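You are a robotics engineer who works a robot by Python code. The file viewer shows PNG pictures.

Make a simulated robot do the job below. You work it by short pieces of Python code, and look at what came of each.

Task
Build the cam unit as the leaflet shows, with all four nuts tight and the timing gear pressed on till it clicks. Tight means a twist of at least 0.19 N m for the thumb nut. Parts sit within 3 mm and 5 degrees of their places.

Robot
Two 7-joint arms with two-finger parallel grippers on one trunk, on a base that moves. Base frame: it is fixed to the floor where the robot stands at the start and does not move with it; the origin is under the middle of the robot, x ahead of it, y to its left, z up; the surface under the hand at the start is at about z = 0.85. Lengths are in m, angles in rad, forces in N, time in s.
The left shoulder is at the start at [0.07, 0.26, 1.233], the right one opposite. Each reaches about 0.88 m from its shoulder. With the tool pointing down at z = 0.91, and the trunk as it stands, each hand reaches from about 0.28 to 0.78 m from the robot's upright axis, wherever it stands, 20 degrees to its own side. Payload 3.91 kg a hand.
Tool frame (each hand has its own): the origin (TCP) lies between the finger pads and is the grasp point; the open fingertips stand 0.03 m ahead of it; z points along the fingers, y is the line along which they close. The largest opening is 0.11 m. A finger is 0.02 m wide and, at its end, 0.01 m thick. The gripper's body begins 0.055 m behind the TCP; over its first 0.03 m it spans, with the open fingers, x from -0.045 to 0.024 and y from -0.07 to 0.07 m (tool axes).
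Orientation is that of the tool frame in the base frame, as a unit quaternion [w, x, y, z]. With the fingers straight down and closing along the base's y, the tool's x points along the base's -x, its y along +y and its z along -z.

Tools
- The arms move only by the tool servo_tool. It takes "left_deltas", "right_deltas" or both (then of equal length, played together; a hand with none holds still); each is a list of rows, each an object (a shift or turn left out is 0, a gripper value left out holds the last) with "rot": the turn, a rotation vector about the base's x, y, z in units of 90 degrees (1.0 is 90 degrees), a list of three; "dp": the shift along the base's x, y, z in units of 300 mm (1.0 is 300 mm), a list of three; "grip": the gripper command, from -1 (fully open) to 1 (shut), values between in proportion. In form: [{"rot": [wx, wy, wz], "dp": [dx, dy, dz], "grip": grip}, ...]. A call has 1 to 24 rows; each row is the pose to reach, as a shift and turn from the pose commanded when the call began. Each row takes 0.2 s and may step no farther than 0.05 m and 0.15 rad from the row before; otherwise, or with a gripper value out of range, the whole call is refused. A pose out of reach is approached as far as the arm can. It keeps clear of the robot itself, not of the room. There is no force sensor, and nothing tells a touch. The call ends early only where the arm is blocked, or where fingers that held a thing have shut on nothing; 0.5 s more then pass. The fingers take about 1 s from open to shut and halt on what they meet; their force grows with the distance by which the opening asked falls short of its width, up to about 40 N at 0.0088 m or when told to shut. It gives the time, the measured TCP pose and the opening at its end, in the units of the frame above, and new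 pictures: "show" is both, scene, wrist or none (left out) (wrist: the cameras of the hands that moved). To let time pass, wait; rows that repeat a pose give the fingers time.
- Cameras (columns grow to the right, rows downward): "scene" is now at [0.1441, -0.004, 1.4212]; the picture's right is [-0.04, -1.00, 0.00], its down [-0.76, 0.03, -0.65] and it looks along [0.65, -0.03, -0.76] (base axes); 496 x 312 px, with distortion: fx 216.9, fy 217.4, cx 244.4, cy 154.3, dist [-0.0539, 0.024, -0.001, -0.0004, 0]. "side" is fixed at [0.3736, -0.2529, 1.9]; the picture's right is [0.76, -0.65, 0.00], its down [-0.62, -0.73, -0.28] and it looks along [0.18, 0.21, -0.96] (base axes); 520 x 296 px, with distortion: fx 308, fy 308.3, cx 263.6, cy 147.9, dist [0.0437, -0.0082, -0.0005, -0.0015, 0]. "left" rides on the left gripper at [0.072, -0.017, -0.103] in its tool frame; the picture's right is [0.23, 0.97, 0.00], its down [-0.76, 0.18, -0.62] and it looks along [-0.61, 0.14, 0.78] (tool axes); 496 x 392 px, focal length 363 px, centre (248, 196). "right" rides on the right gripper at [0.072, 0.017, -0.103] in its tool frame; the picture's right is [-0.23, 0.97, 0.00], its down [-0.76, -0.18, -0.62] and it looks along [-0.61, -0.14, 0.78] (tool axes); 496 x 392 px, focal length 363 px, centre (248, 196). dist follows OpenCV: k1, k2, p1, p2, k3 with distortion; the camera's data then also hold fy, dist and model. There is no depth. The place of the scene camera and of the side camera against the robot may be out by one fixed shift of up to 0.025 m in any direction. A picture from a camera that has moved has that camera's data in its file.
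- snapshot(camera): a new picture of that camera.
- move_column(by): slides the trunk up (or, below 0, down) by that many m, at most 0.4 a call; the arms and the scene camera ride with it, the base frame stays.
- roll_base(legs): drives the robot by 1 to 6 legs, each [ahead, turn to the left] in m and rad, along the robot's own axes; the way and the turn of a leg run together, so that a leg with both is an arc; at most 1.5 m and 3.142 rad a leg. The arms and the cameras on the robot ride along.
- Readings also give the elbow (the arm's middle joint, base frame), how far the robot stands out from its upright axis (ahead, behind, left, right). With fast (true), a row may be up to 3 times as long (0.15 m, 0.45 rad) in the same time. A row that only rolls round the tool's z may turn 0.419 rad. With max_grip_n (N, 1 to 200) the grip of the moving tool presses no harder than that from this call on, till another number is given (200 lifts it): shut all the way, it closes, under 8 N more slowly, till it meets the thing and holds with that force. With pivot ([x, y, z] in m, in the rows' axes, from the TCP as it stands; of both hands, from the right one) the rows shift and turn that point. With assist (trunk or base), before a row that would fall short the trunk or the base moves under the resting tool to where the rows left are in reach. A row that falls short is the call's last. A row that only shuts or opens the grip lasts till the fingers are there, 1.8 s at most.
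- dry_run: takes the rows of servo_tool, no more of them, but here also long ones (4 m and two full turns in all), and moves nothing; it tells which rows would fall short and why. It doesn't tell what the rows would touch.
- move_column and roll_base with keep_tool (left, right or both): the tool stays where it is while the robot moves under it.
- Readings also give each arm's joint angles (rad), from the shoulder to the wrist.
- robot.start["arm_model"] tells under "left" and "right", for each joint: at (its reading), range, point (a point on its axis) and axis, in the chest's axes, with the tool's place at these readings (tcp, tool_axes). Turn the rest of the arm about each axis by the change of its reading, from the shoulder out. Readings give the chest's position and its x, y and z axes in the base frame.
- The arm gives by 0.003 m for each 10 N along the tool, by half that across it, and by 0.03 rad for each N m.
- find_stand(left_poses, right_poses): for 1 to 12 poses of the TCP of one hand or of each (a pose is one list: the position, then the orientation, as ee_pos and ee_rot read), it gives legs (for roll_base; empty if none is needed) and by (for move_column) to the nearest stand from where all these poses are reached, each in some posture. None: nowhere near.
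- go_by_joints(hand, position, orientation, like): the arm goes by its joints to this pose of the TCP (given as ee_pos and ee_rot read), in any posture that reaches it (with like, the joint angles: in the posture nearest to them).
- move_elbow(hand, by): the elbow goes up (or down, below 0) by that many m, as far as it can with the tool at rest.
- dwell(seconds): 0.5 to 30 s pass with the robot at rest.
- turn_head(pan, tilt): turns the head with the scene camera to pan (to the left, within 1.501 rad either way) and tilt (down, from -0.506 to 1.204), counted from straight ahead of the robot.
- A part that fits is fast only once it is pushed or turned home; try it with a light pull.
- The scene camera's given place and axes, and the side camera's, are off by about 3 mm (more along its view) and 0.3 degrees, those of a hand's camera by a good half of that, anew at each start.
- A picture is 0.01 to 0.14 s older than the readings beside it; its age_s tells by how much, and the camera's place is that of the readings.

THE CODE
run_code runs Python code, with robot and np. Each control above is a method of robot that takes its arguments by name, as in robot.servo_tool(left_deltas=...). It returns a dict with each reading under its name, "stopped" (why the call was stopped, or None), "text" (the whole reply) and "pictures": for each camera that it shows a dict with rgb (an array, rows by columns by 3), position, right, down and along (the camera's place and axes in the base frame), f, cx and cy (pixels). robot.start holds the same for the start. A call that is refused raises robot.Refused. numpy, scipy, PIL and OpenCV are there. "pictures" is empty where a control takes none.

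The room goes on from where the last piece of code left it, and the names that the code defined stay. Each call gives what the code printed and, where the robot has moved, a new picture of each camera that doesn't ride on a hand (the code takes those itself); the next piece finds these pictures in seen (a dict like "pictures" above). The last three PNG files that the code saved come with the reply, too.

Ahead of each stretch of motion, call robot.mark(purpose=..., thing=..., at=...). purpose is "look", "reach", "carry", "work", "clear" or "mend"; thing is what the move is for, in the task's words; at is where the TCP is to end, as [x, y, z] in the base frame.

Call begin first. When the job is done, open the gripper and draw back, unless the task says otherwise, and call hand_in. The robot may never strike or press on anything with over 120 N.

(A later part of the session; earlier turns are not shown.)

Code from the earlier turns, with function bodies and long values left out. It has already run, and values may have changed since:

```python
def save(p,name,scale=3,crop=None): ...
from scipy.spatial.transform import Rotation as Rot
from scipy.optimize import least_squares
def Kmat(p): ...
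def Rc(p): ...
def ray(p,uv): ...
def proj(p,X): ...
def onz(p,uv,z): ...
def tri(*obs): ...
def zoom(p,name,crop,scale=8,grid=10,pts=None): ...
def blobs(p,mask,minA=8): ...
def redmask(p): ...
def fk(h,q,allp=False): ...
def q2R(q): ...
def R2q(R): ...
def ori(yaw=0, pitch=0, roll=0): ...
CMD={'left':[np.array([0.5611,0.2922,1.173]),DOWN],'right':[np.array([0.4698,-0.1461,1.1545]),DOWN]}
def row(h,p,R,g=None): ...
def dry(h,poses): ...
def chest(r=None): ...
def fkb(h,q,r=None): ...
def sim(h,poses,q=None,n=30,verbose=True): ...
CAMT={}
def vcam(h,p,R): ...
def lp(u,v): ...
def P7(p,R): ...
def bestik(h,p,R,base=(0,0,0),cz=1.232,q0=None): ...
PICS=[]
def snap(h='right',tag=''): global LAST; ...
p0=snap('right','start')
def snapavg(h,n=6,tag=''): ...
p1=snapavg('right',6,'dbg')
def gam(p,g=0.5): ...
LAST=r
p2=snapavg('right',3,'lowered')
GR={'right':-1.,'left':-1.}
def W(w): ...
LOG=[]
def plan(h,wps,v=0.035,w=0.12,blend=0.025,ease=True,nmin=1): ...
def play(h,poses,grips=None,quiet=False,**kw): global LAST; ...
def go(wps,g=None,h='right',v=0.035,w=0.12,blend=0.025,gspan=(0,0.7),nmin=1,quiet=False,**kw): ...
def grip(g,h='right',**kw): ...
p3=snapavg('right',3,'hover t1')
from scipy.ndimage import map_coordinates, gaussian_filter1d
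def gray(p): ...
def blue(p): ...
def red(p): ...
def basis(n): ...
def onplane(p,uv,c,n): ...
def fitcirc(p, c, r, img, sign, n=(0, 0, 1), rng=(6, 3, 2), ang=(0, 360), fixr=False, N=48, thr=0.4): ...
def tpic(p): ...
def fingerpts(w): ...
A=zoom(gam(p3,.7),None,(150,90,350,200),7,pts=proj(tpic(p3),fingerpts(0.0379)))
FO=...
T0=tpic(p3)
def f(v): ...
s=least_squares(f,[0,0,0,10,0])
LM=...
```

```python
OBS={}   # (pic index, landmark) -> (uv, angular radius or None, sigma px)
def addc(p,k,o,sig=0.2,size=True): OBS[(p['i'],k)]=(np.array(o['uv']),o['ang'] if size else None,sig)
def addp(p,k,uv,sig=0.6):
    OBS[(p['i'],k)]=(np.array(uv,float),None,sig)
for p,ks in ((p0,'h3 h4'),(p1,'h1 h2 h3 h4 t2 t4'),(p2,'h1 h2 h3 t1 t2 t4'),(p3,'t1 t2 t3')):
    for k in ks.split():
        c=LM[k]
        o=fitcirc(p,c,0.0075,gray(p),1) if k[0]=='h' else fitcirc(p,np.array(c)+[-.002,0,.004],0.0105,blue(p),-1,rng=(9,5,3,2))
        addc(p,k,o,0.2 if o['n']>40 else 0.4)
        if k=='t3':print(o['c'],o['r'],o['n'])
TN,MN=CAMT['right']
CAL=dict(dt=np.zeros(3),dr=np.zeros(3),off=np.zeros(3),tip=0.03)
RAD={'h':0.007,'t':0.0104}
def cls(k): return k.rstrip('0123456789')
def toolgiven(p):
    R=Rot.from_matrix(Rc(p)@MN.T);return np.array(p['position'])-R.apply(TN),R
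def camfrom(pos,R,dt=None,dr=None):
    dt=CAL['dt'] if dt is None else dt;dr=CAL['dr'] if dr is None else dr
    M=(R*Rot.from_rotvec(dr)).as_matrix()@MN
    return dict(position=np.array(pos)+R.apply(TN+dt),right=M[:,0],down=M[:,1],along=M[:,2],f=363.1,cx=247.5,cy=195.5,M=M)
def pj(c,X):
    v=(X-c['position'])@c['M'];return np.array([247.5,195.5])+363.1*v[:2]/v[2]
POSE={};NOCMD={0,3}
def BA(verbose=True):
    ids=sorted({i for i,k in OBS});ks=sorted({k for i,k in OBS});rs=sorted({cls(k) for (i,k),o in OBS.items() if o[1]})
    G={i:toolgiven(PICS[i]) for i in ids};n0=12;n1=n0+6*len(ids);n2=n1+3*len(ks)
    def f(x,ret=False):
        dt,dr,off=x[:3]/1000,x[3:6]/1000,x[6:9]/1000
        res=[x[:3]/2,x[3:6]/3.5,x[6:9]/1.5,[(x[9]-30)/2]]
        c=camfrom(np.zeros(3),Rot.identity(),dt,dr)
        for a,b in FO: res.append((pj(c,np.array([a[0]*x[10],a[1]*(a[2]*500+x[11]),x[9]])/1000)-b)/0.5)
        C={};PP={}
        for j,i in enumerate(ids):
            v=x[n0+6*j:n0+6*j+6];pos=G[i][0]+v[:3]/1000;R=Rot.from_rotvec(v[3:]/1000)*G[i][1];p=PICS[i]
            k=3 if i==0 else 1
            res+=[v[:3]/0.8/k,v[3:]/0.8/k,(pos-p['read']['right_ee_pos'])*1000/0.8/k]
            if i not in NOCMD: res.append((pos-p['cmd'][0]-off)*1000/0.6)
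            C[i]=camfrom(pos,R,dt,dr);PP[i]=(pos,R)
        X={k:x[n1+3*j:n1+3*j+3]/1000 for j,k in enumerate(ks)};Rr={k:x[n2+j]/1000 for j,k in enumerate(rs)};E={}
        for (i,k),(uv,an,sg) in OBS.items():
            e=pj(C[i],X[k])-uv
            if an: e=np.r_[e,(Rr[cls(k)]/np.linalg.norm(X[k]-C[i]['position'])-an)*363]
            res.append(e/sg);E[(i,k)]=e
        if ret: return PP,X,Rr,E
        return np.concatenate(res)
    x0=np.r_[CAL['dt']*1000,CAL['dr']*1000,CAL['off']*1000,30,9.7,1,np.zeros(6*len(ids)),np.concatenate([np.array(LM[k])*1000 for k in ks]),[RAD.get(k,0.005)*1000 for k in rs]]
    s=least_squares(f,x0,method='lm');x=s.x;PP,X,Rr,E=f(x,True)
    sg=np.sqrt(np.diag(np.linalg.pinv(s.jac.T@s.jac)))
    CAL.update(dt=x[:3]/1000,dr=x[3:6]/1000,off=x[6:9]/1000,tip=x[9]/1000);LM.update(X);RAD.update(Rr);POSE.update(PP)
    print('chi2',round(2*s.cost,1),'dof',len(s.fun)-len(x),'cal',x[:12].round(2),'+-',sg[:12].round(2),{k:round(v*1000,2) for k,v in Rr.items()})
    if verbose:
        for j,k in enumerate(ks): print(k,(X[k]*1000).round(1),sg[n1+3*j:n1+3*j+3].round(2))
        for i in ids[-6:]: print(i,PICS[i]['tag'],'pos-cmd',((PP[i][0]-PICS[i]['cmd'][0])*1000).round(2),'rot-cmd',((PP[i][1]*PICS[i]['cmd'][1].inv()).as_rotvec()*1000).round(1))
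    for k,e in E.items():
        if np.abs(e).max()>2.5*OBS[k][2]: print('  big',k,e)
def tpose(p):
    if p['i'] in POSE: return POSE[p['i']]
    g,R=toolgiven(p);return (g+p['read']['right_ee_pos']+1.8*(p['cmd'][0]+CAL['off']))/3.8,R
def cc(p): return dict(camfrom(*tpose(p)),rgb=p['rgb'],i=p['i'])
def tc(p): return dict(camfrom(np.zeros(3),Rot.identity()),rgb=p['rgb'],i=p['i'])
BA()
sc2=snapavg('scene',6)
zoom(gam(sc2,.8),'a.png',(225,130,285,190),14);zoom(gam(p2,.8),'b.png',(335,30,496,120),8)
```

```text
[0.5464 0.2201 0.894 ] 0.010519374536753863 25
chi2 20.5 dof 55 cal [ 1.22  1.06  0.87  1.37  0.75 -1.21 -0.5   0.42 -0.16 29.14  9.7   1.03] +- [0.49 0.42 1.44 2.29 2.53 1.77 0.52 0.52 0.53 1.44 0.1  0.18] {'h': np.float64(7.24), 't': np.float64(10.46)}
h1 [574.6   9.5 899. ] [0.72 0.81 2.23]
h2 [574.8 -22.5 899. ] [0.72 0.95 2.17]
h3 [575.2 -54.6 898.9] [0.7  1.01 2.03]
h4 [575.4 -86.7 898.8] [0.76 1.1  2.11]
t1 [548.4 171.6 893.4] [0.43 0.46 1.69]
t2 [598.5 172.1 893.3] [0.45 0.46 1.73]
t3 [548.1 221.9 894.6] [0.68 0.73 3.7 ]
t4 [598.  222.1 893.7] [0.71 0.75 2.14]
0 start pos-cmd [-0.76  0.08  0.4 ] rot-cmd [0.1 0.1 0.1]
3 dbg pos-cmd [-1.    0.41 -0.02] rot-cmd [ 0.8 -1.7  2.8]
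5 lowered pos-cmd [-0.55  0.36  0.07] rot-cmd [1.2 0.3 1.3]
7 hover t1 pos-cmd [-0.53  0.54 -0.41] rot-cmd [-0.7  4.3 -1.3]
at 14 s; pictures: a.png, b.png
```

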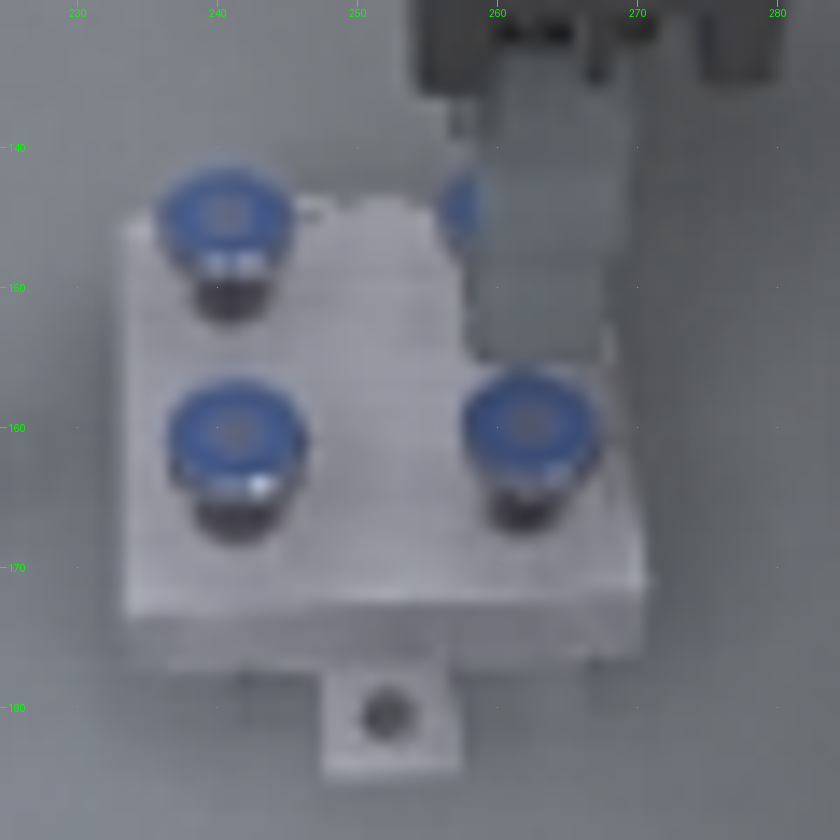

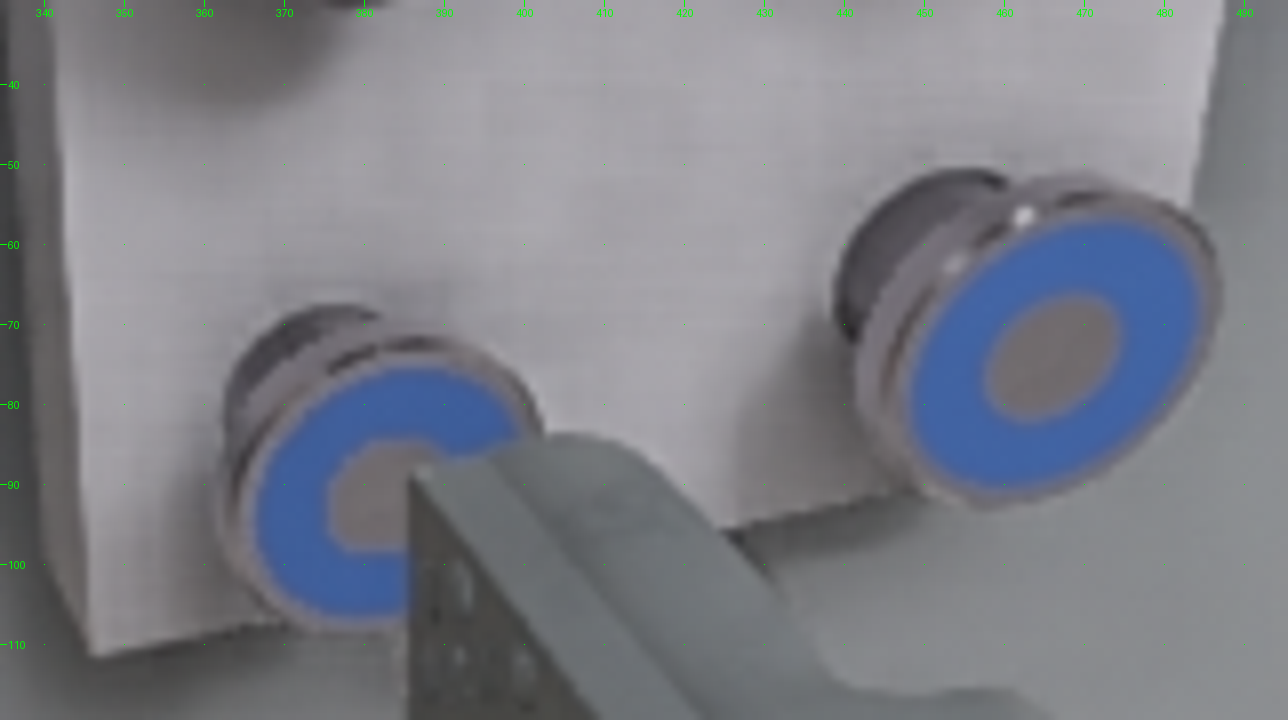

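```python
def circ(c,r,n=(0,0,1),N=60):
    a,b,n=basis(n);th=np.linspace(0,2*np.pi,N,endpoint=False);return np.array(c)+r*(np.outer(np.cos(th),a)+np.outer(np.sin(th),b))
c2,c3,c1=cc(p2),cc(p3),cc(p1)
print('rack corner',tri((c2,(346,111.6)),(c3,(367.3,96)),(c1,(318.3,51))))
t=LM['t4']
zoom(gam(p2,.8),'b.png',(425,40,496,100),14,pts=proj(c2,np.vstack([circ(t-[0,0,.001],.012),circ(t-[0,0,.007],.012),circ(t-[0,0,.025],.0075)])))
t=LM['t1']
zoom(gam(p3,.8),'a.png',(200,65,275,135),14,pts=proj(c3,np.vstack([circ(t-[0,0,.001],.012),circ(t-[0,0,.007],.012),circ(t-[0,0,.025],.0075)])))
zoom(gam(p2,.6),'c.png',(60,90,150,145),12)
```

```text
rack corner (array([0.6184, 0.1524, 0.8726]), [0.32, 0.09, 0.26])
at 14 s; pictures: b.png, a.png, c.png
```

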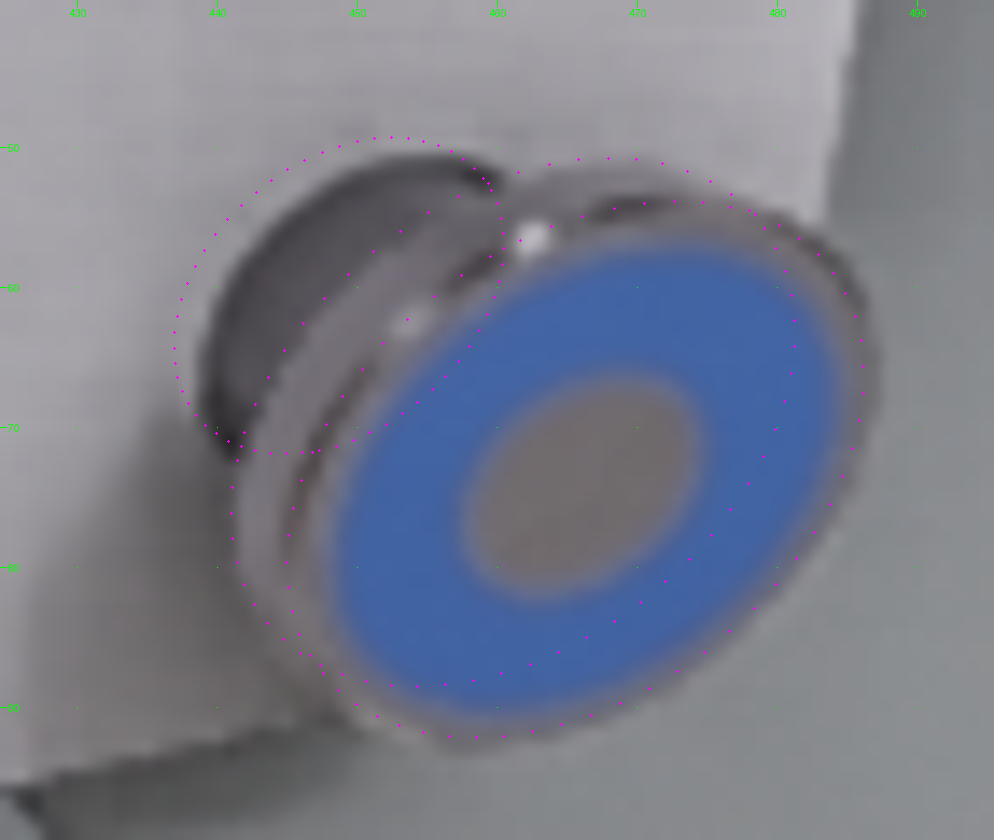

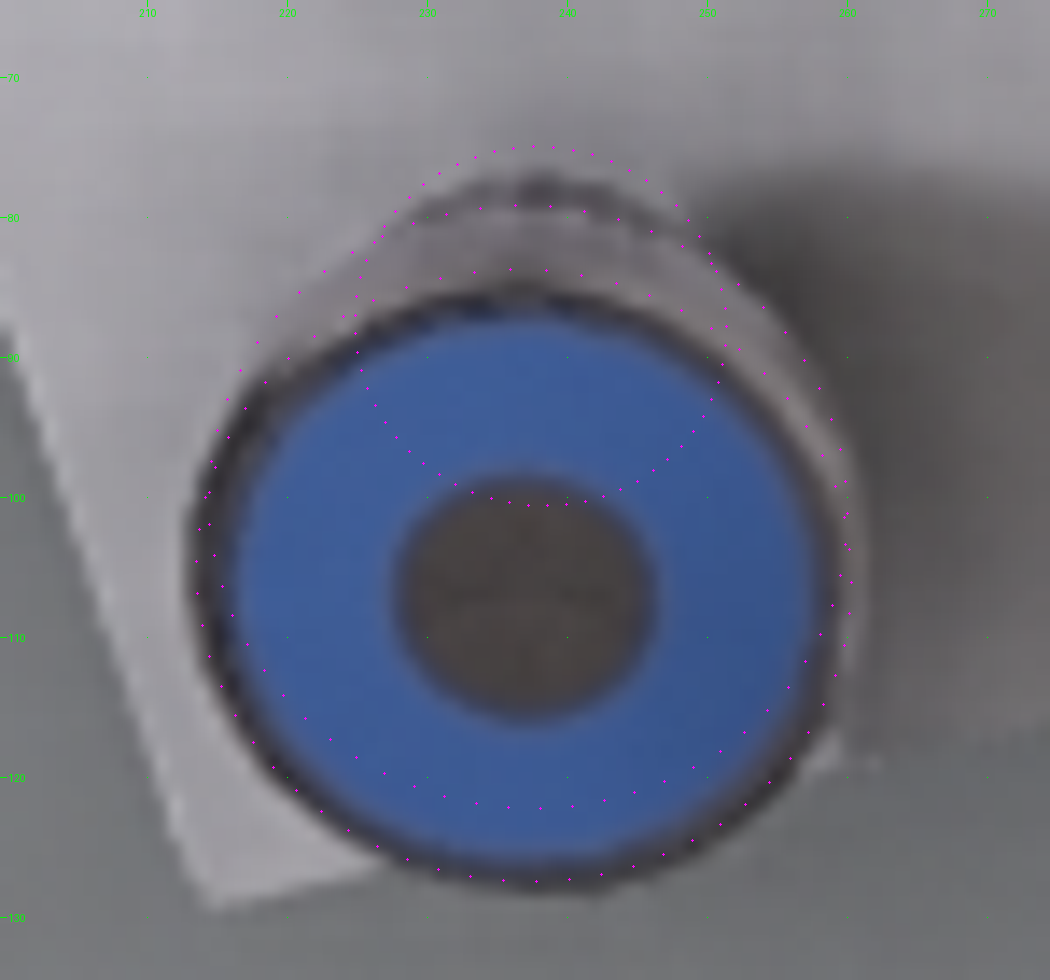

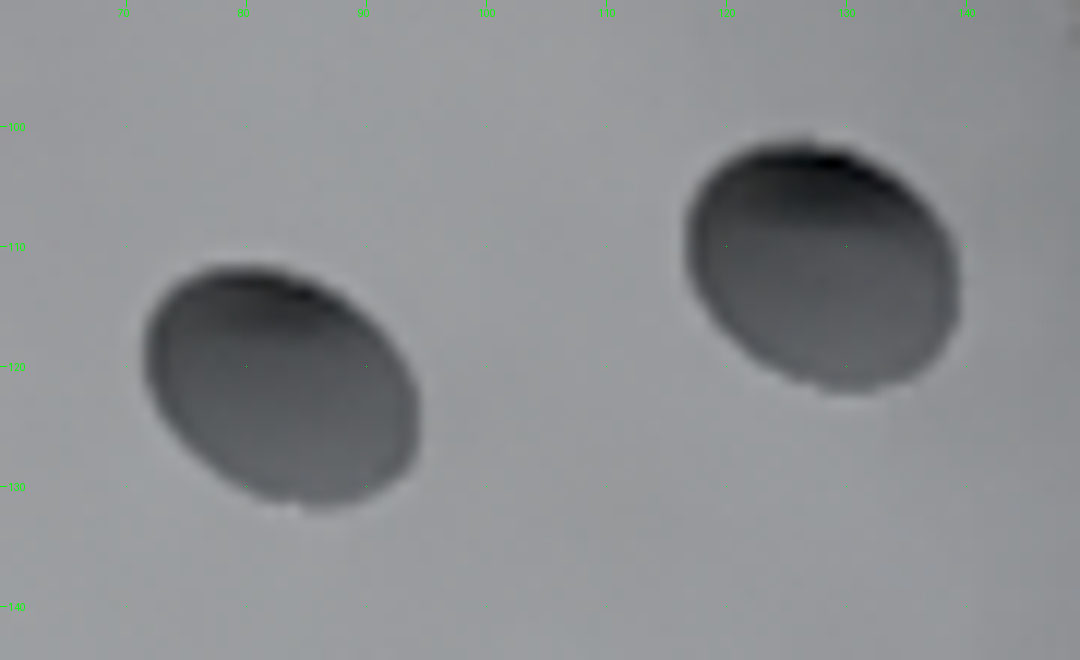

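```python
robot.start["right joints allow a turn about the tool's z of"]=None
R90=ori(-90)
def aim(p): return np.array(p)-CAL['off']
tg=LM['t1']+[0,0,0.0226]
robot.mark(purpose='reach',thing='first tappet',at=tg.tolist())
go([(aim(tg+[0,0,0.02]),R90),(aim(tg),R90)],v=0.018)
p4=snapavg('right',3,'at t1')
for k in('t1','t2'):
    o=fitcirc(cc(p4),LM[k],RAD['t'],blue(p4),-1)
    print(k,o['c'],o['r'],o['n'],LM[k])
    if o['n']>24: addc(p4,k,o,0.25)
BA();save(p4,'r.png',2)
```

```text
t 15.1 cmd [0.5489 0.1712 0.9162] err mm [-1.   1.  -0.9] mrad [ 0.  0. -0.] w 0.0379 q [2.189, 0.089, -2.136, 1.95, -0.89, 0.403, -1.306] elb [0.4838, -0.0313, 1.3005] cz 1.093
t1 [0.5484 0.1712 0.8934] 0.010511246725805896 48 [0.5484 0.1716 0.8934]
t2 [0.5989 0.1716 0.8933] 0.010481096067967502 48 [0.5985 0.1721 0.8933]
chi2 27.7 dof 67 cal [ 1.19  0.99  0.92  0.98  0.5  -1.32 -0.89  0.53 -0.17 29.09  9.69  1.  ] +- [0.48 0.41 1.43 2.25 2.35 1.76 0.44 0.44 0.44 1.44 0.1  0.17] {'h': np.float64(7.24), 't': np.float64(10.44)}
h1 [574.6   9.7 899. ] [0.68 0.8  2.21]
h2 [574.8 -22.3 899. ] [0.68 0.94 2.15]
h3 [575.2 -54.5 898.8] [0.65 0.99 2.01]
h4 [575.4 -86.5 898.8] [0.71 1.08 2.09]
t1 [548.3 171.7 893.8] [0.35 0.42 1.59]
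t2 [598.4 172.1 893.8] [0.37 0.42 1.61]
t3 [548.  221.9 895. ] [0.62 0.67 3.63]
t4 [597.9 222.2 894. ] [0.66 0.71 2.09]
0 start pos-cmd [-0.84  0.14  0.37] rot-cmd [0.1 0.2 0.1]
3 dbg pos-cmd [-1.09  0.44 -0.04] rot-cmd [ 0.8 -1.7  2.9]
5 lowered pos-cmd [-0.64  0.46  0.13] rot-cmd [1.3 0.2 1.2]
7 hover t1 pos-cmd [-0.67  0.48 -0.25] rot-cmd [-0.8  4.2 -1.4]
8 at t1 pos-cmd [-1.5   0.73 -0.42] rot-cmd [-0.8  2.2  0.7]
at 15 s; pictures: scene, side, r.png
```

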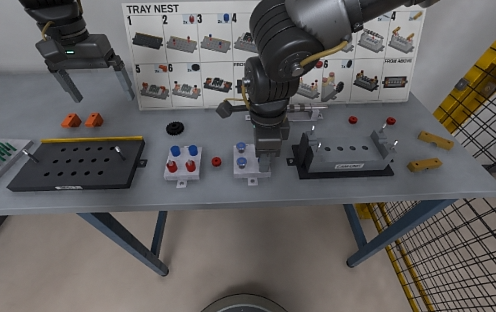

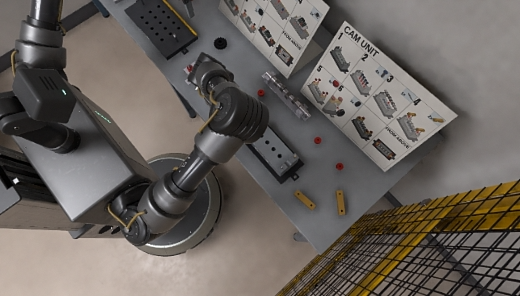

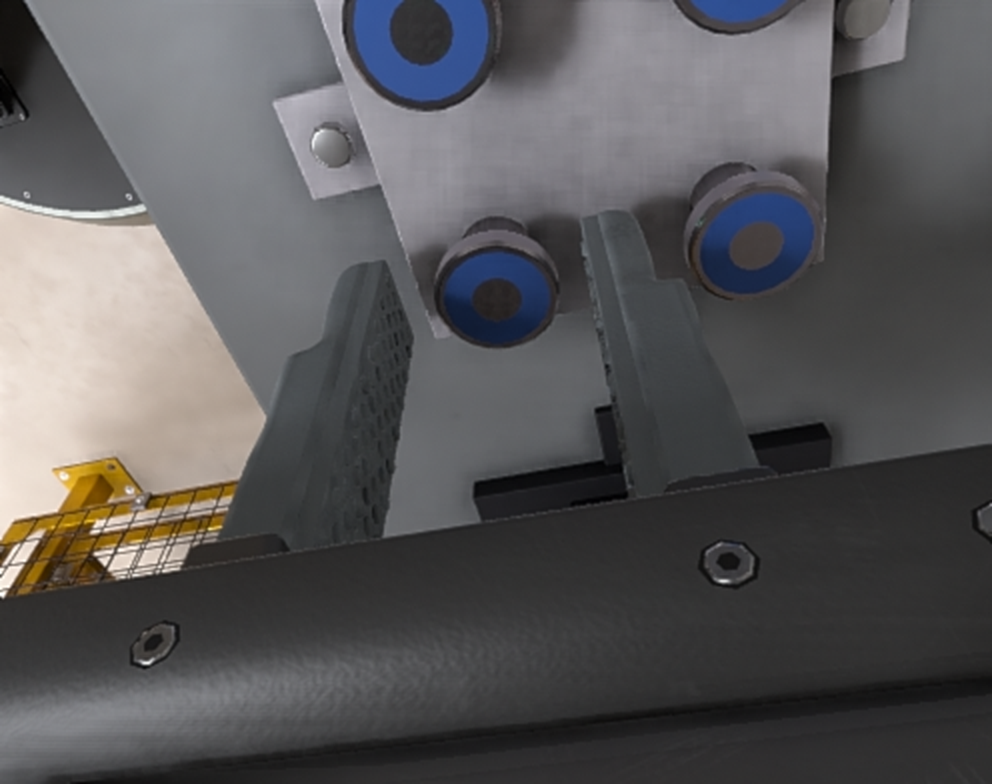

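```python
grip(1,max_grip_n=15)
p5=snap('right','gripped t1')
tg=LM['h4']+[0,0,0.075]
robot.mark(purpose='carry',thing='first tappet',at=(LM['h4']+[0,0,0.03]).tolist())
a=CMD['right'][0]
go([([a[0]+.0007,a[1],0.95],R90),([a[0]+0.005,a[1]-0.01,1.035],R90),([tg[0],tg[1]+0.08,1.035],R90),(aim(tg+[0,0,0.02]),R90),(aim(tg),R90)],v=0.03,blend=0.04)
p6=snapavg('right',3,'hover h4');save(p6,'r.png',2);save(p5,'a.png',2)
```

```text
t 16.9 cmd [0.5489 0.1712 0.9162] err mm [-1.   0.8 -0.8] mrad [-1.  1. -0.] w 0.0243 q [2.189, 0.091, -2.136, 1.95, -0.892, 0.405, -1.307] elb [0.4806, -0.0352, 1.301] cz 1.093
t 20.4 cmd [ 0.5763 -0.087   0.9739] err mm [ 0.8  0.7 -0.5] mrad [-4. -1.  3.] w 0.0243 q [2.344, 0.688, -2.269, 1.972, -1.204, 0.464, -1.967] elb [0.4, -0.248, 1.2945] cz 1.0929
at 20 s; pictures: scene, side, r.png, a.png
```

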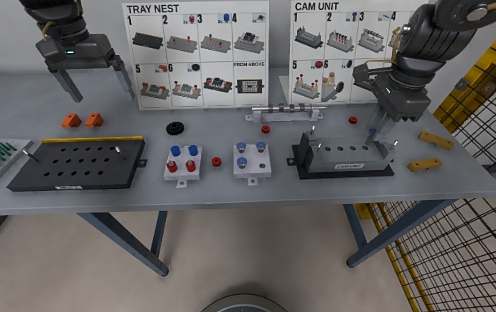

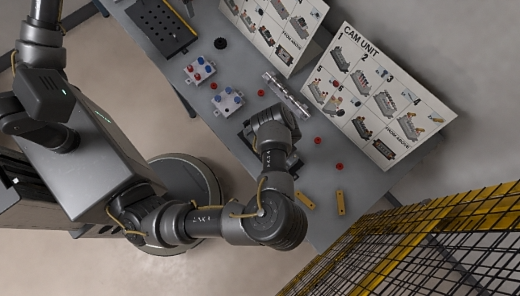

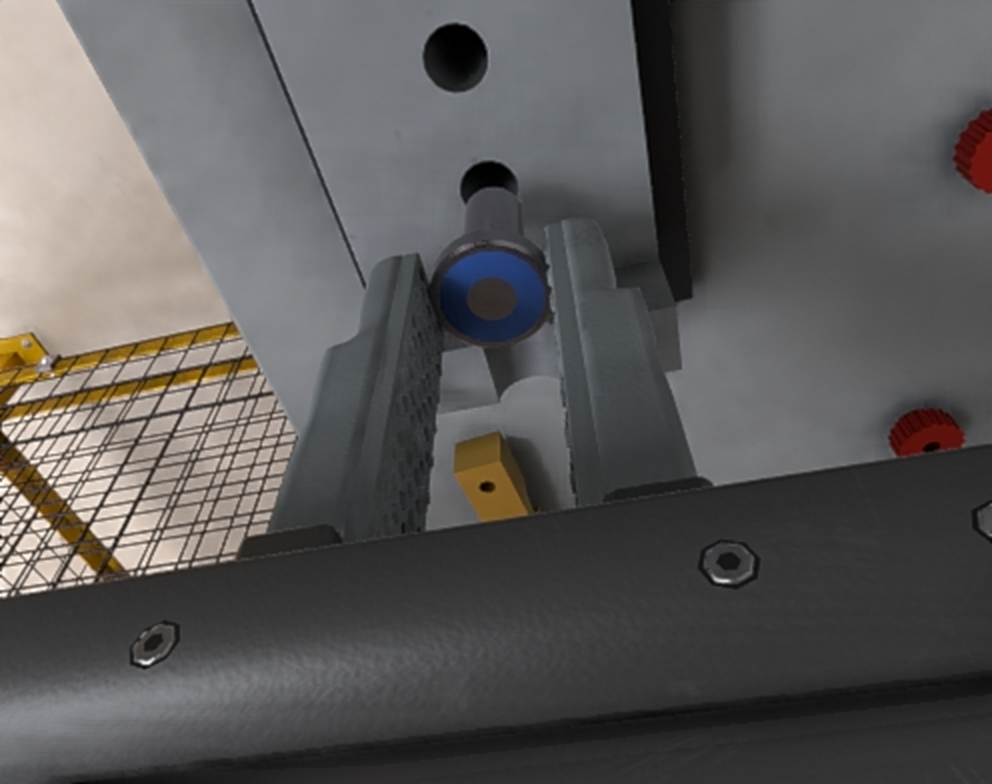

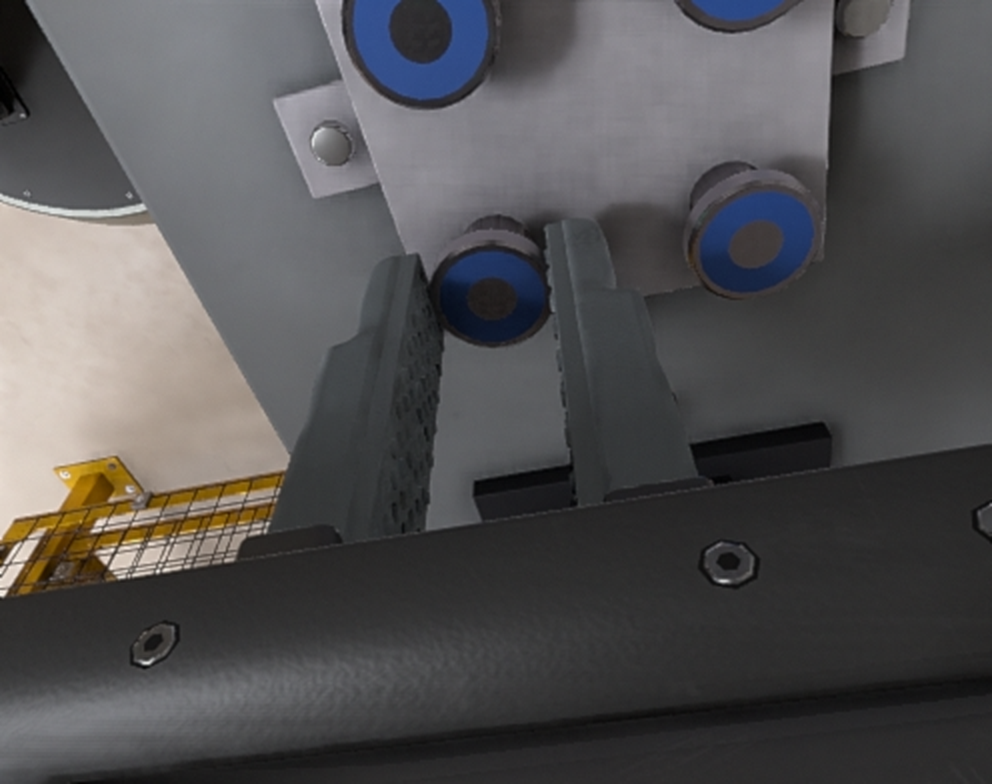

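```python
def sized(c,o,r): return c['position']+(o['c']-c['position'])*r/o['r']
c6=cc(p6)
o=fitcirc(c6,LM['h3'],RAD['h'],gray(p6),1);addc(p6,'h3',o);print(o['c'],o['r'])
o=fitcirc(c6,LM['h4'],RAD['h'],gray(p6),1,ang=(-10,190),fixr=True);addc(p6,'h4',o,0.3,False);print(o['c'],o['r'],o['n'])
BA();c6=cc(p6)
for p in (p5,p6):
    o=fitcirc(tc(p),[0,0,0.022],RAD['t'],blue(p),-1);print('in hand',o['c'],o['r'],sized(tc(p),o,RAD['t']))
pos,R=tpose(p6);hd=pos+R.apply(o['c']);print(hd,LM['h4'])
zoom(gam(p6,.6),'a.png',(205,70,290,180),11,pts=proj(c6,np.vstack([circ(hd,.0104),circ(hd-[0,0,.04],.0065),circ(hd-[0,0,.006],.012),circ(LM['h4'],RAD['h'])])))
```

```text
[ 0.5746 -0.054   0.8988] 0.007344262193068692
[ 0.5749 -0.0859  0.8988] 0.007238009407006082 48
chi2 33.2 dof 78 cal [ 1.23  0.93  0.92  0.42  0.29 -1.06 -0.73  0.54 -0.21 29.1   9.69  1.  ] +- [0.48 0.34 1.43 1.92 2.28 1.49 0.39 0.39 0.39 1.43 0.1  0.16] {'h': np.float64(7.25), 't': np.float64(10.43)}
h1 [574.4  10.  899.6] [0.53 0.62 2.05]
h2 [574.6 -21.9 899.6] [0.51 0.72 2.  ]
h3 [574.9 -53.9 899.5] [0.37 0.51 1.69]
h4 [575.2 -85.8 899.3] [0.4  0.6  1.73]
t1 [548.3 171.8 894. ] [0.33 0.39 1.55]
t2 [598.4 172.2 893.9] [0.35 0.38 1.56]
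t3 [548.1 221.9 895.1] [0.61 0.66 3.61]
t4 [597.9 222.2 894.3] [0.65 0.7  2.03]
0 start pos-cmd [-0.88  0.66  0.35] rot-cmd [0.4 0.2 0.2]
3 dbg pos-cmd [-1.09  0.43 -0.23] rot-cmd [ 0.9 -1.7  2.7]
5 lowered pos-cmd [-0.61  0.5   0.19] rot-cmd [1.2 0.3 1.3]
7 hover t1 pos-cmd [-0.66  0.51 -0.28] rot-cmd [-0.8  4.3 -1.4]
8 at t1 pos-cmd [-1.45  0.74 -0.43] rot-cmd [-0.8  2.2  0.7]
10 hover h4 pos-cmd [-0.32  0.49 -0.34] rot-cmd [-2.  -0.1  2.7]
in hand [0.0002 0.     0.022 ] 0.010396923785151693 [-0.0001 -0.      0.0224]
in hand [0.0001 0.     0.022 ] 0.010426343649732462 [0.0001 0.     0.022 ]
[ 0.576  -0.0865  0.9516] [ 0.5752 -0.0858  0.8993]
at 20 s; pictures: a.png
```

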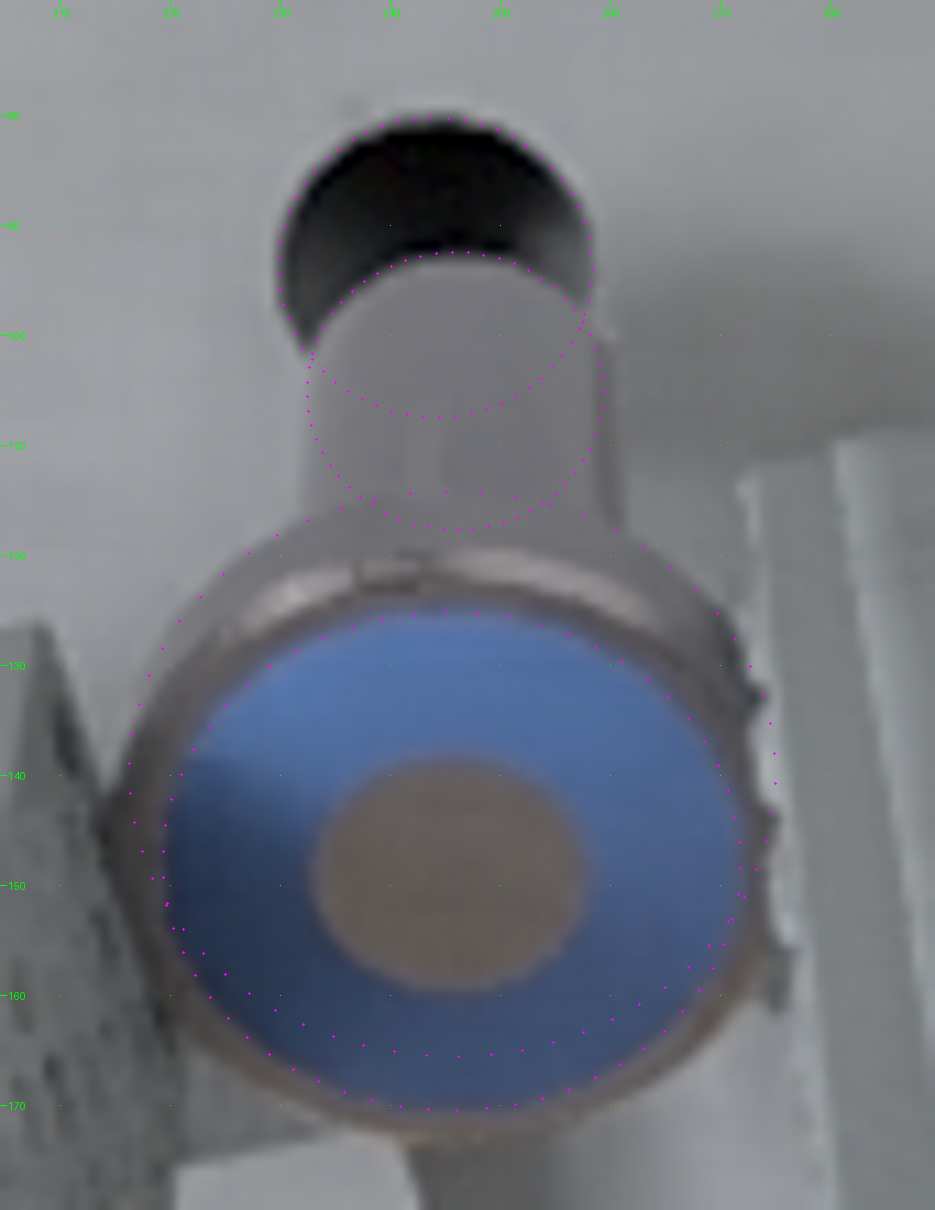

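```python
d=LM['h4']-hd
go([(CMD['right'][0]+[d[0]-0.0001,d[1],-0.012],R90)],v=0.008)
def tapcheck(p,hk,name='a.png'):
    c=cc(p);o=fitcirc(tc(p),[0,0,0.022],RAD['t'],blue(p),-1);ih=sized(tc(p),o,RAD['t'])
    pos,R=tpose(p);hd=pos+R.apply(o['c']);print('in hand',o['c'],ih,'head',hd,'hole',LM[hk])
    zoom(gam(p,.6),name,(205,70,290,180),9,pts=proj(c,np.vstack([circ(hd,.0104),circ(hd-[0,0,.039],.0065),circ(LM[hk],RAD['h'])])))
    return hd
p7=snapavg('right',3,'mouth h4')
o=fitcirc(cc(p7),LM['h3'],RAD['h'],gray(p7),1);addc(p7,'h3',o);print(o['c'],o['r']);BA(False)
hd=tapcheck(p7,'h4')
```

```text
t 21.4 cmd [ 0.5754 -0.0864  0.9619] err mm [ 0.9  0.4 -0.1] mrad [-4. -1.  3.] w 0.0243 q [2.321, 0.693, -2.269, 1.99, -1.192, 0.436, -1.951] elb [0.4036, -0.2503, 1.2853] cz 1.0929
[ 0.5758 -0.0539  0.8995] 0.007340330307105845
chi2 39.5 dof 87 cal [ 1.25  0.87  0.97  0.32 -0.16 -1.62 -0.58  0.5  -0.24 29.05  9.69  0.98] +- [0.48 0.32 1.43 1.85 2.27 1.43 0.35 0.35 0.35 1.43 0.1  0.16] {'h': np.float64(7.28), 't': np.float64(10.42)}
in hand [0.0001 0.     0.022 ] [0.     0.     0.0222] head [ 0.5747 -0.086   0.9396] hole [ 0.5756 -0.086   0.899 ]
at 21 s; pictures: scene, side, a.png
```

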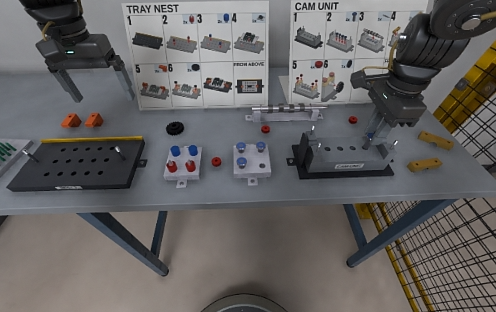

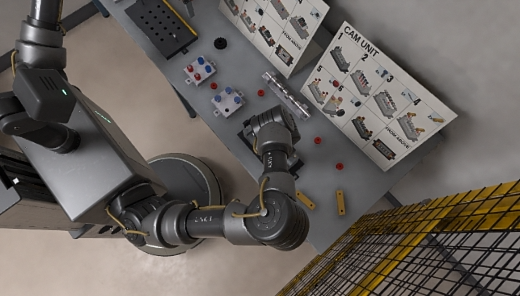

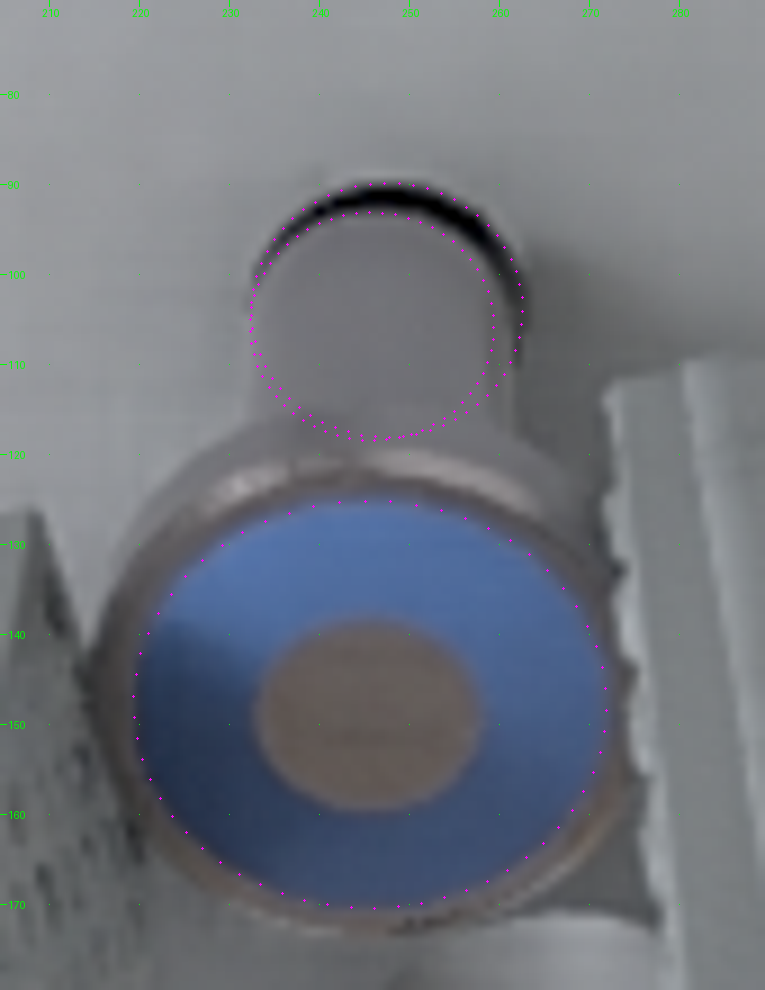

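```python
def inhand_t():
    p=snap('right','chk');o=fitcirc(tc(p),[0,0,0.022],RAD['t'],blue(p),-1,rng=(9,4,2));return p,o['c']
go([(CMD['right'][0]+[0.0004,0,-0.001],R90),(CMD['right'][0]+[0.0004,0,-0.008],R90)],v=0.005)
p,ih=inhand_t();print(ih)
if abs(ih[0]-0.0001)<0.0006:
    go([(CMD['right'][0]+[0,0,-0.018],R90)],v=0.008)
    p,ih=inhand_t();print(ih)
hd=tapcheck(p,'h4');save(p,'r.png',2)
```

```text
t 22.2 cmd [ 0.5758 -0.0864  0.9539] err mm [ 0.   0.9 -0.3] mrad [-1. -1.  3.] w 0.0243 q [2.304, 0.695, -2.271, 1.991, -1.183, 0.417, -1.948] elb [0.4077, -0.2491, 1.2831] cz 1.0929
[0.0001 0.     0.022 ]
t 23.4 cmd [ 0.5758 -0.0864  0.9359] err mm [ 1.1 -0.1 -0.6] mrad [-4. -1.  1.] w 0.0243 q [2.25, 0.71, -2.246, 1.998, -1.189, 0.372, -1.944] elb [0.4154, -0.2523, 1.2658] cz 1.0936
[0.0001 0.     0.022 ]
in hand [0.0001 0.     0.022 ] [0.0001 0.     0.0221] head [ 0.5758 -0.0861  0.9133] hole [ 0.5756 -0.086   0.899 ]
at 23 s; pictures: scene, side, a.png, r.png
```

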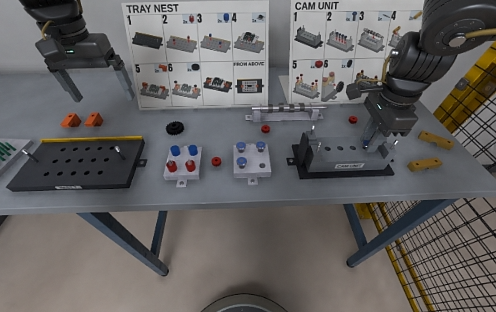

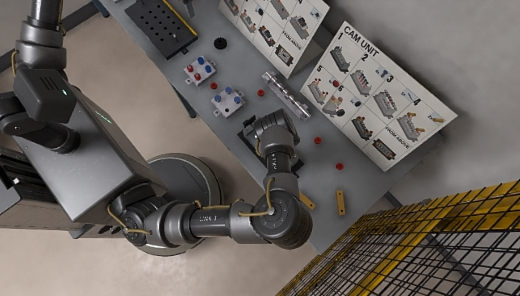

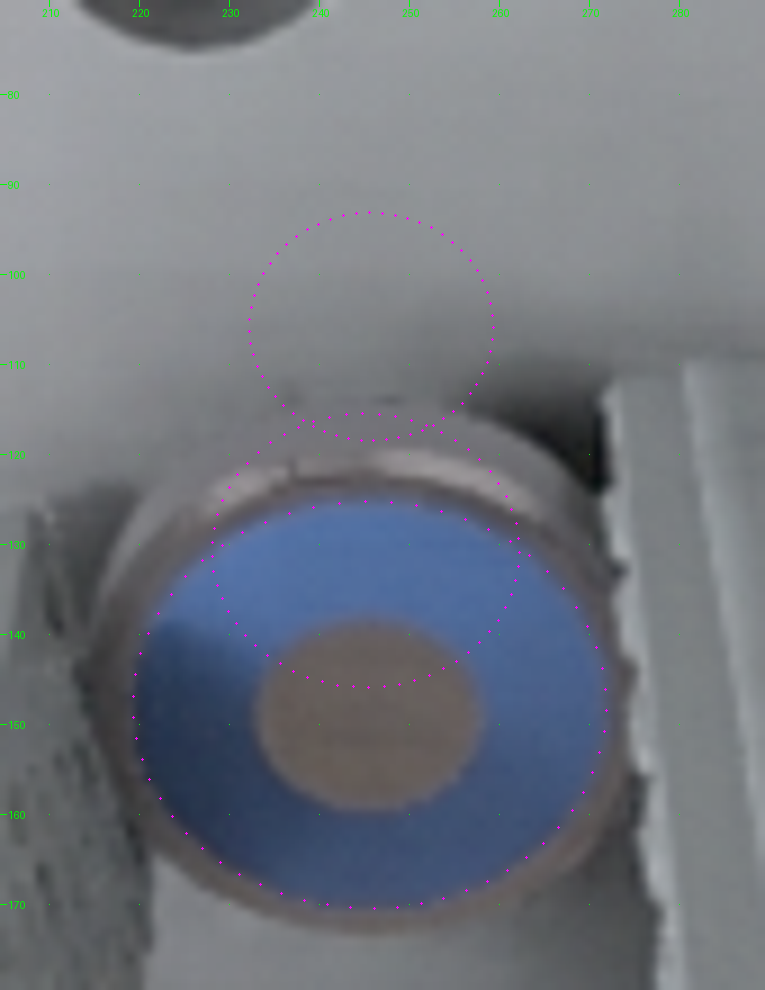

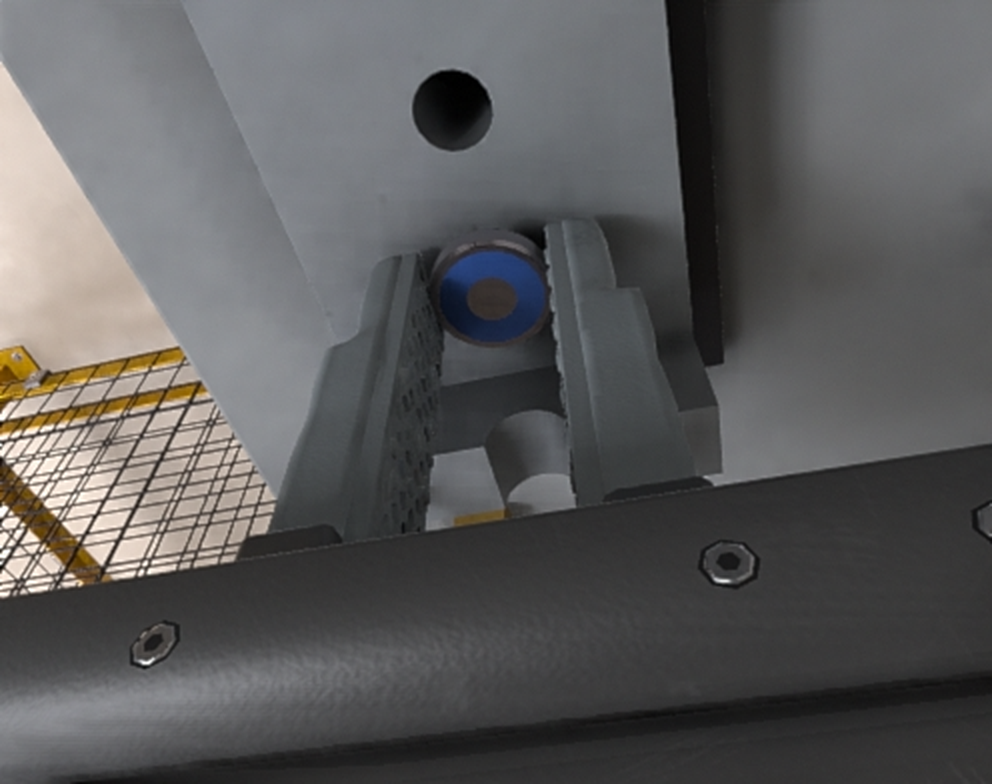

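```python
o=fitcirc(cc(p),LM['h3'],RAD['h'],gray(p),1);addc(p,'h3',o)
go([(CMD['right'][0]+[0,0,-0.006],R90)],v=0.004)
p,ih=inhand_t();print(ih)
o=fitcirc(cc(p),LM['h3'],RAD['h'],gray(p),1);addc(p,'h3',o)
robot.mark(purpose='clear',thing='first tappet',at=(CMD['right'][0]+[0,0,0.07]).tolist())
grip(W(0.038))
p,ih=inhand_t();print(ih)
o=fitcirc(cc(p),LM['h3'],RAD['h'],gray(p),1);addc(p,'h3',o)
LM['t14']=LM['h4']+[0,0,.006]
o=fitcirc(cc(p),LM['t14'],RAD['t'],blue(p),-1);addc(p,'t14',o);print(o['c'],o['r'])
BA();save(p,'r.png',2)
```

```text
t 24.4 cmd [ 0.5758 -0.0864  0.9299] err mm [-0.7  0.3 -2. ] mrad [-1. -1.  3.] w 0.0243 q [2.238, 0.712, -2.248, 2.0, -1.183, 0.358, -1.941] elb [0.4195, -0.2548, 1.2634] cz 1.0937
[0.0001 0.     0.022 ]
t 25.2 cmd [ 0.5758 -0.0864  0.9299] err mm [-0.5  0.3 -2.2] mrad [-1. -1.  3.] w 0.0381 q [2.236, 0.712, -2.248, 1.998, -1.182, 0.358, -1.943] elb [0.4195, -0.2548, 1.2634] cz 1.0937
[0.0019 0.0006 0.022 ]
[ 0.5752 -0.0853  0.905 ] 0.010352652664989168
chi2 61.3 dof 114 cal [ 1.09  0.78  1.01 -0.    0.47 -1.93 -0.65  0.4  -0.59 28.99  9.68  0.93] +- [0.46 0.3  1.43 1.74 2.2  1.37 0.28 0.28 0.28 1.43 0.1  0.16] {'h': np.float64(7.31), 't': np.float64(10.41)}
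h1 [574.7  10.  899.2] [0.47 0.57 2.02]
h2 [575.  -21.9 899.2] [0.44 0.66 1.96]
h3 [575.2 -53.7 899.4] [0.23 0.38 1.62]
h4 [575.5 -85.7 899.1] [0.26 0.47 1.66]
t1 [548.4 171.7 894. ] [0.3  0.36 1.54]
t14 [575.4 -86.1 904. ] [0.31 0.76 1.9 ]
t2 [598.4 172.3 894. ] [0.32 0.35 1.54]
t3 [548.1 221.8 895.1] [0.6  0.65 3.6 ]
t4 [597.9 222.2 894.2] [0.63 0.68 2.02]
8 at t1 pos-cmd [-1.35  0.7  -0.56] rot-cmd [-0.8  2.2  0.7]
10 hover h4 pos-cmd [-0.02  0.72 -0.55] rot-cmd [-1.9 -0.2  2.6]
11 mouth h4 pos-cmd [-0.77  0.64 -0.49] rot-cmd [-3.2 -0.6  2.8]
13 chk pos-cmd [-0.57  0.07 -0.75] rot-cmd [-3.8 -1.1  3.9]
14 chk pos-cmd [-0.85  0.05 -0.94] rot-cmd [-1.3 -0.2  2.4]
15 chk pos-cmd [-0.61  0.09 -1.11] rot-cmd [-1.4 -0.1  2.4]
at 25 s; pictures: scene, side, r.png
```

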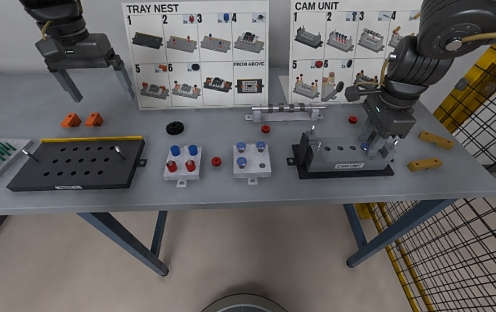

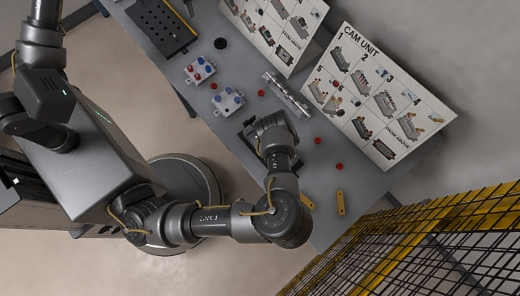

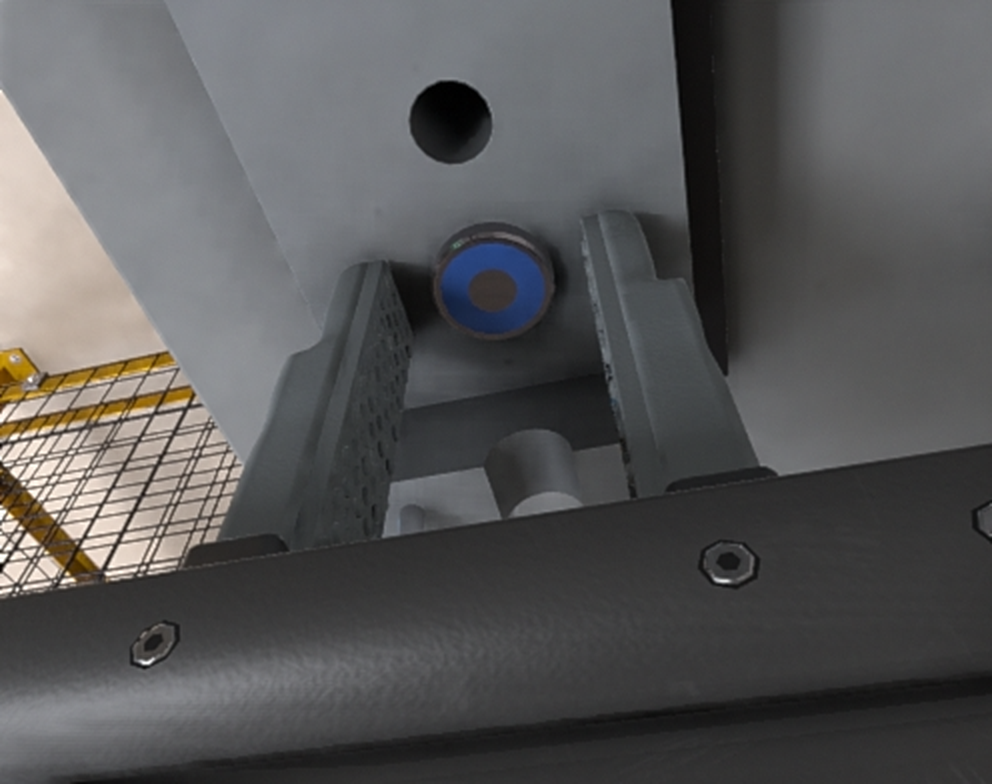

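```python
def fetch_tappet(tk,hk,name):
    tg=LM[tk].copy();tg[2]=0.894+0.0225
    robot.mark(purpose='reach',thing=name,at=tg.tolist())
    tg=tg-[-0.0012,0.0007,-0.0005];a=CMD['right'][0]
    go([([a[0],a[1],1.003],R90),([a[0],0.09,1.003],R90),(tg+[0,0,0.06],R90),(tg+[0,0,0.02],R90),(tg,R90)],v=0.032,blend=0.03)
    p=snapavg('right',2,'at '+tk)
    o=fitcirc(tc(p),[0,0,0.0225],RAD['t'],blue(p),-1,rng=(9,4,2));print('before grip',o['c'],sized(tc(p),o,RAD['t']))
    addc(p,tk,o)
    if abs(o['c'][1])>0.0012 or abs(o['c'][0])>0.002: raise RuntimeError('off centre')
    grip(1,max_grip_n=15)
    assert 0.022<LAST['right_width']<0.026
    tg=LM[hk]+[0,0,0.068]
    robot.mark(purpose='carry',thing=name,at=(LM[hk]+[0,0,0.03]).tolist())
    a=CMD['right'][0]
    go([([a[0],a[1],0.95],R90),([a[0],a[1]-0.01,1.035],R90),(aim([tg[0],tg[1],1.035]),R90),(aim(tg+[0,0,0.02]),R90),(aim(tg),R90)],v=0.03,blend=0.03)
    p=snapavg('right',3,'hover '+hk)
    o=fitcirc(cc(p),LM[hk],RAD['h'],gray(p),1,ang=(20,160),fixr=True,rng=(3,2));addc(p,hk,o,0.3,False);print(o['c'])
    nk='h%d'%(int(hk[1])-1)
    if nk in LM: o=fitcirc(cc(p),LM[nk],RAD['h'],gray(p),1);addc(p,nk,o)
    BA(False)
    return p,tapcheck(p,hk)
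p,hd=fetch_tappet('t2','h3','second tappet')
```

```text
t 28.5 cmd [0.5996 0.1716 0.917 ] err mm [0.4 0.3 1. ] mrad [-4. -1.  3.] w 0.0381 q [2.072, 0.11, -2.04, 1.728, -1.093, 0.429, -1.527] elb [0.5041, -0.0384, 1.2658] cz 1.0948
before grip [ 0.002  -0.0003  0.0225] [ 0.0008 -0.0006  0.0244]
t 30.6 cmd [0.5996 0.1716 0.917 ] err mm [0.6 0.4 0.9] mrad [-3. -0.  3.] w 0.0244 q [2.072, 0.11, -2.04, 1.728, -1.094, 0.431, -1.527] elb [0.5041, -0.0384, 1.2658] cz 1.0947
t 34.1 cmd [ 0.5759 -0.0541  0.968 ] err mm [-1.8  0.9 -1.9] mrad [-7. -1.  1.] w 0.0244 q [2.292, 0.639, -2.196, 2.002, -1.199, 0.442, -1.866] elb [0.418, -0.2314, 1.291] cz 1.0945
[ 0.5754 -0.0538  0.8994]
chi2 74.6 dof 134 cal [ 1.05  0.8   1.02  0.23  0.69 -2.08 -0.68  0.39 -0.57 28.99  9.68  0.93] +- [0.45 0.29 1.43 1.69 2.15 1.34 0.25 0.25 0.25 1.43 0.09 0.16] {'h': np.float64(7.31), 't': np.float64(10.42)}
in hand [0.0014 0.0003 0.022 ] [0.0002 0.     0.0242] head [ 0.5749 -0.0521  0.9447] hole [ 0.5752 -0.0538  0.8994]
at 34 s; pictures: scene, side, a.png
```

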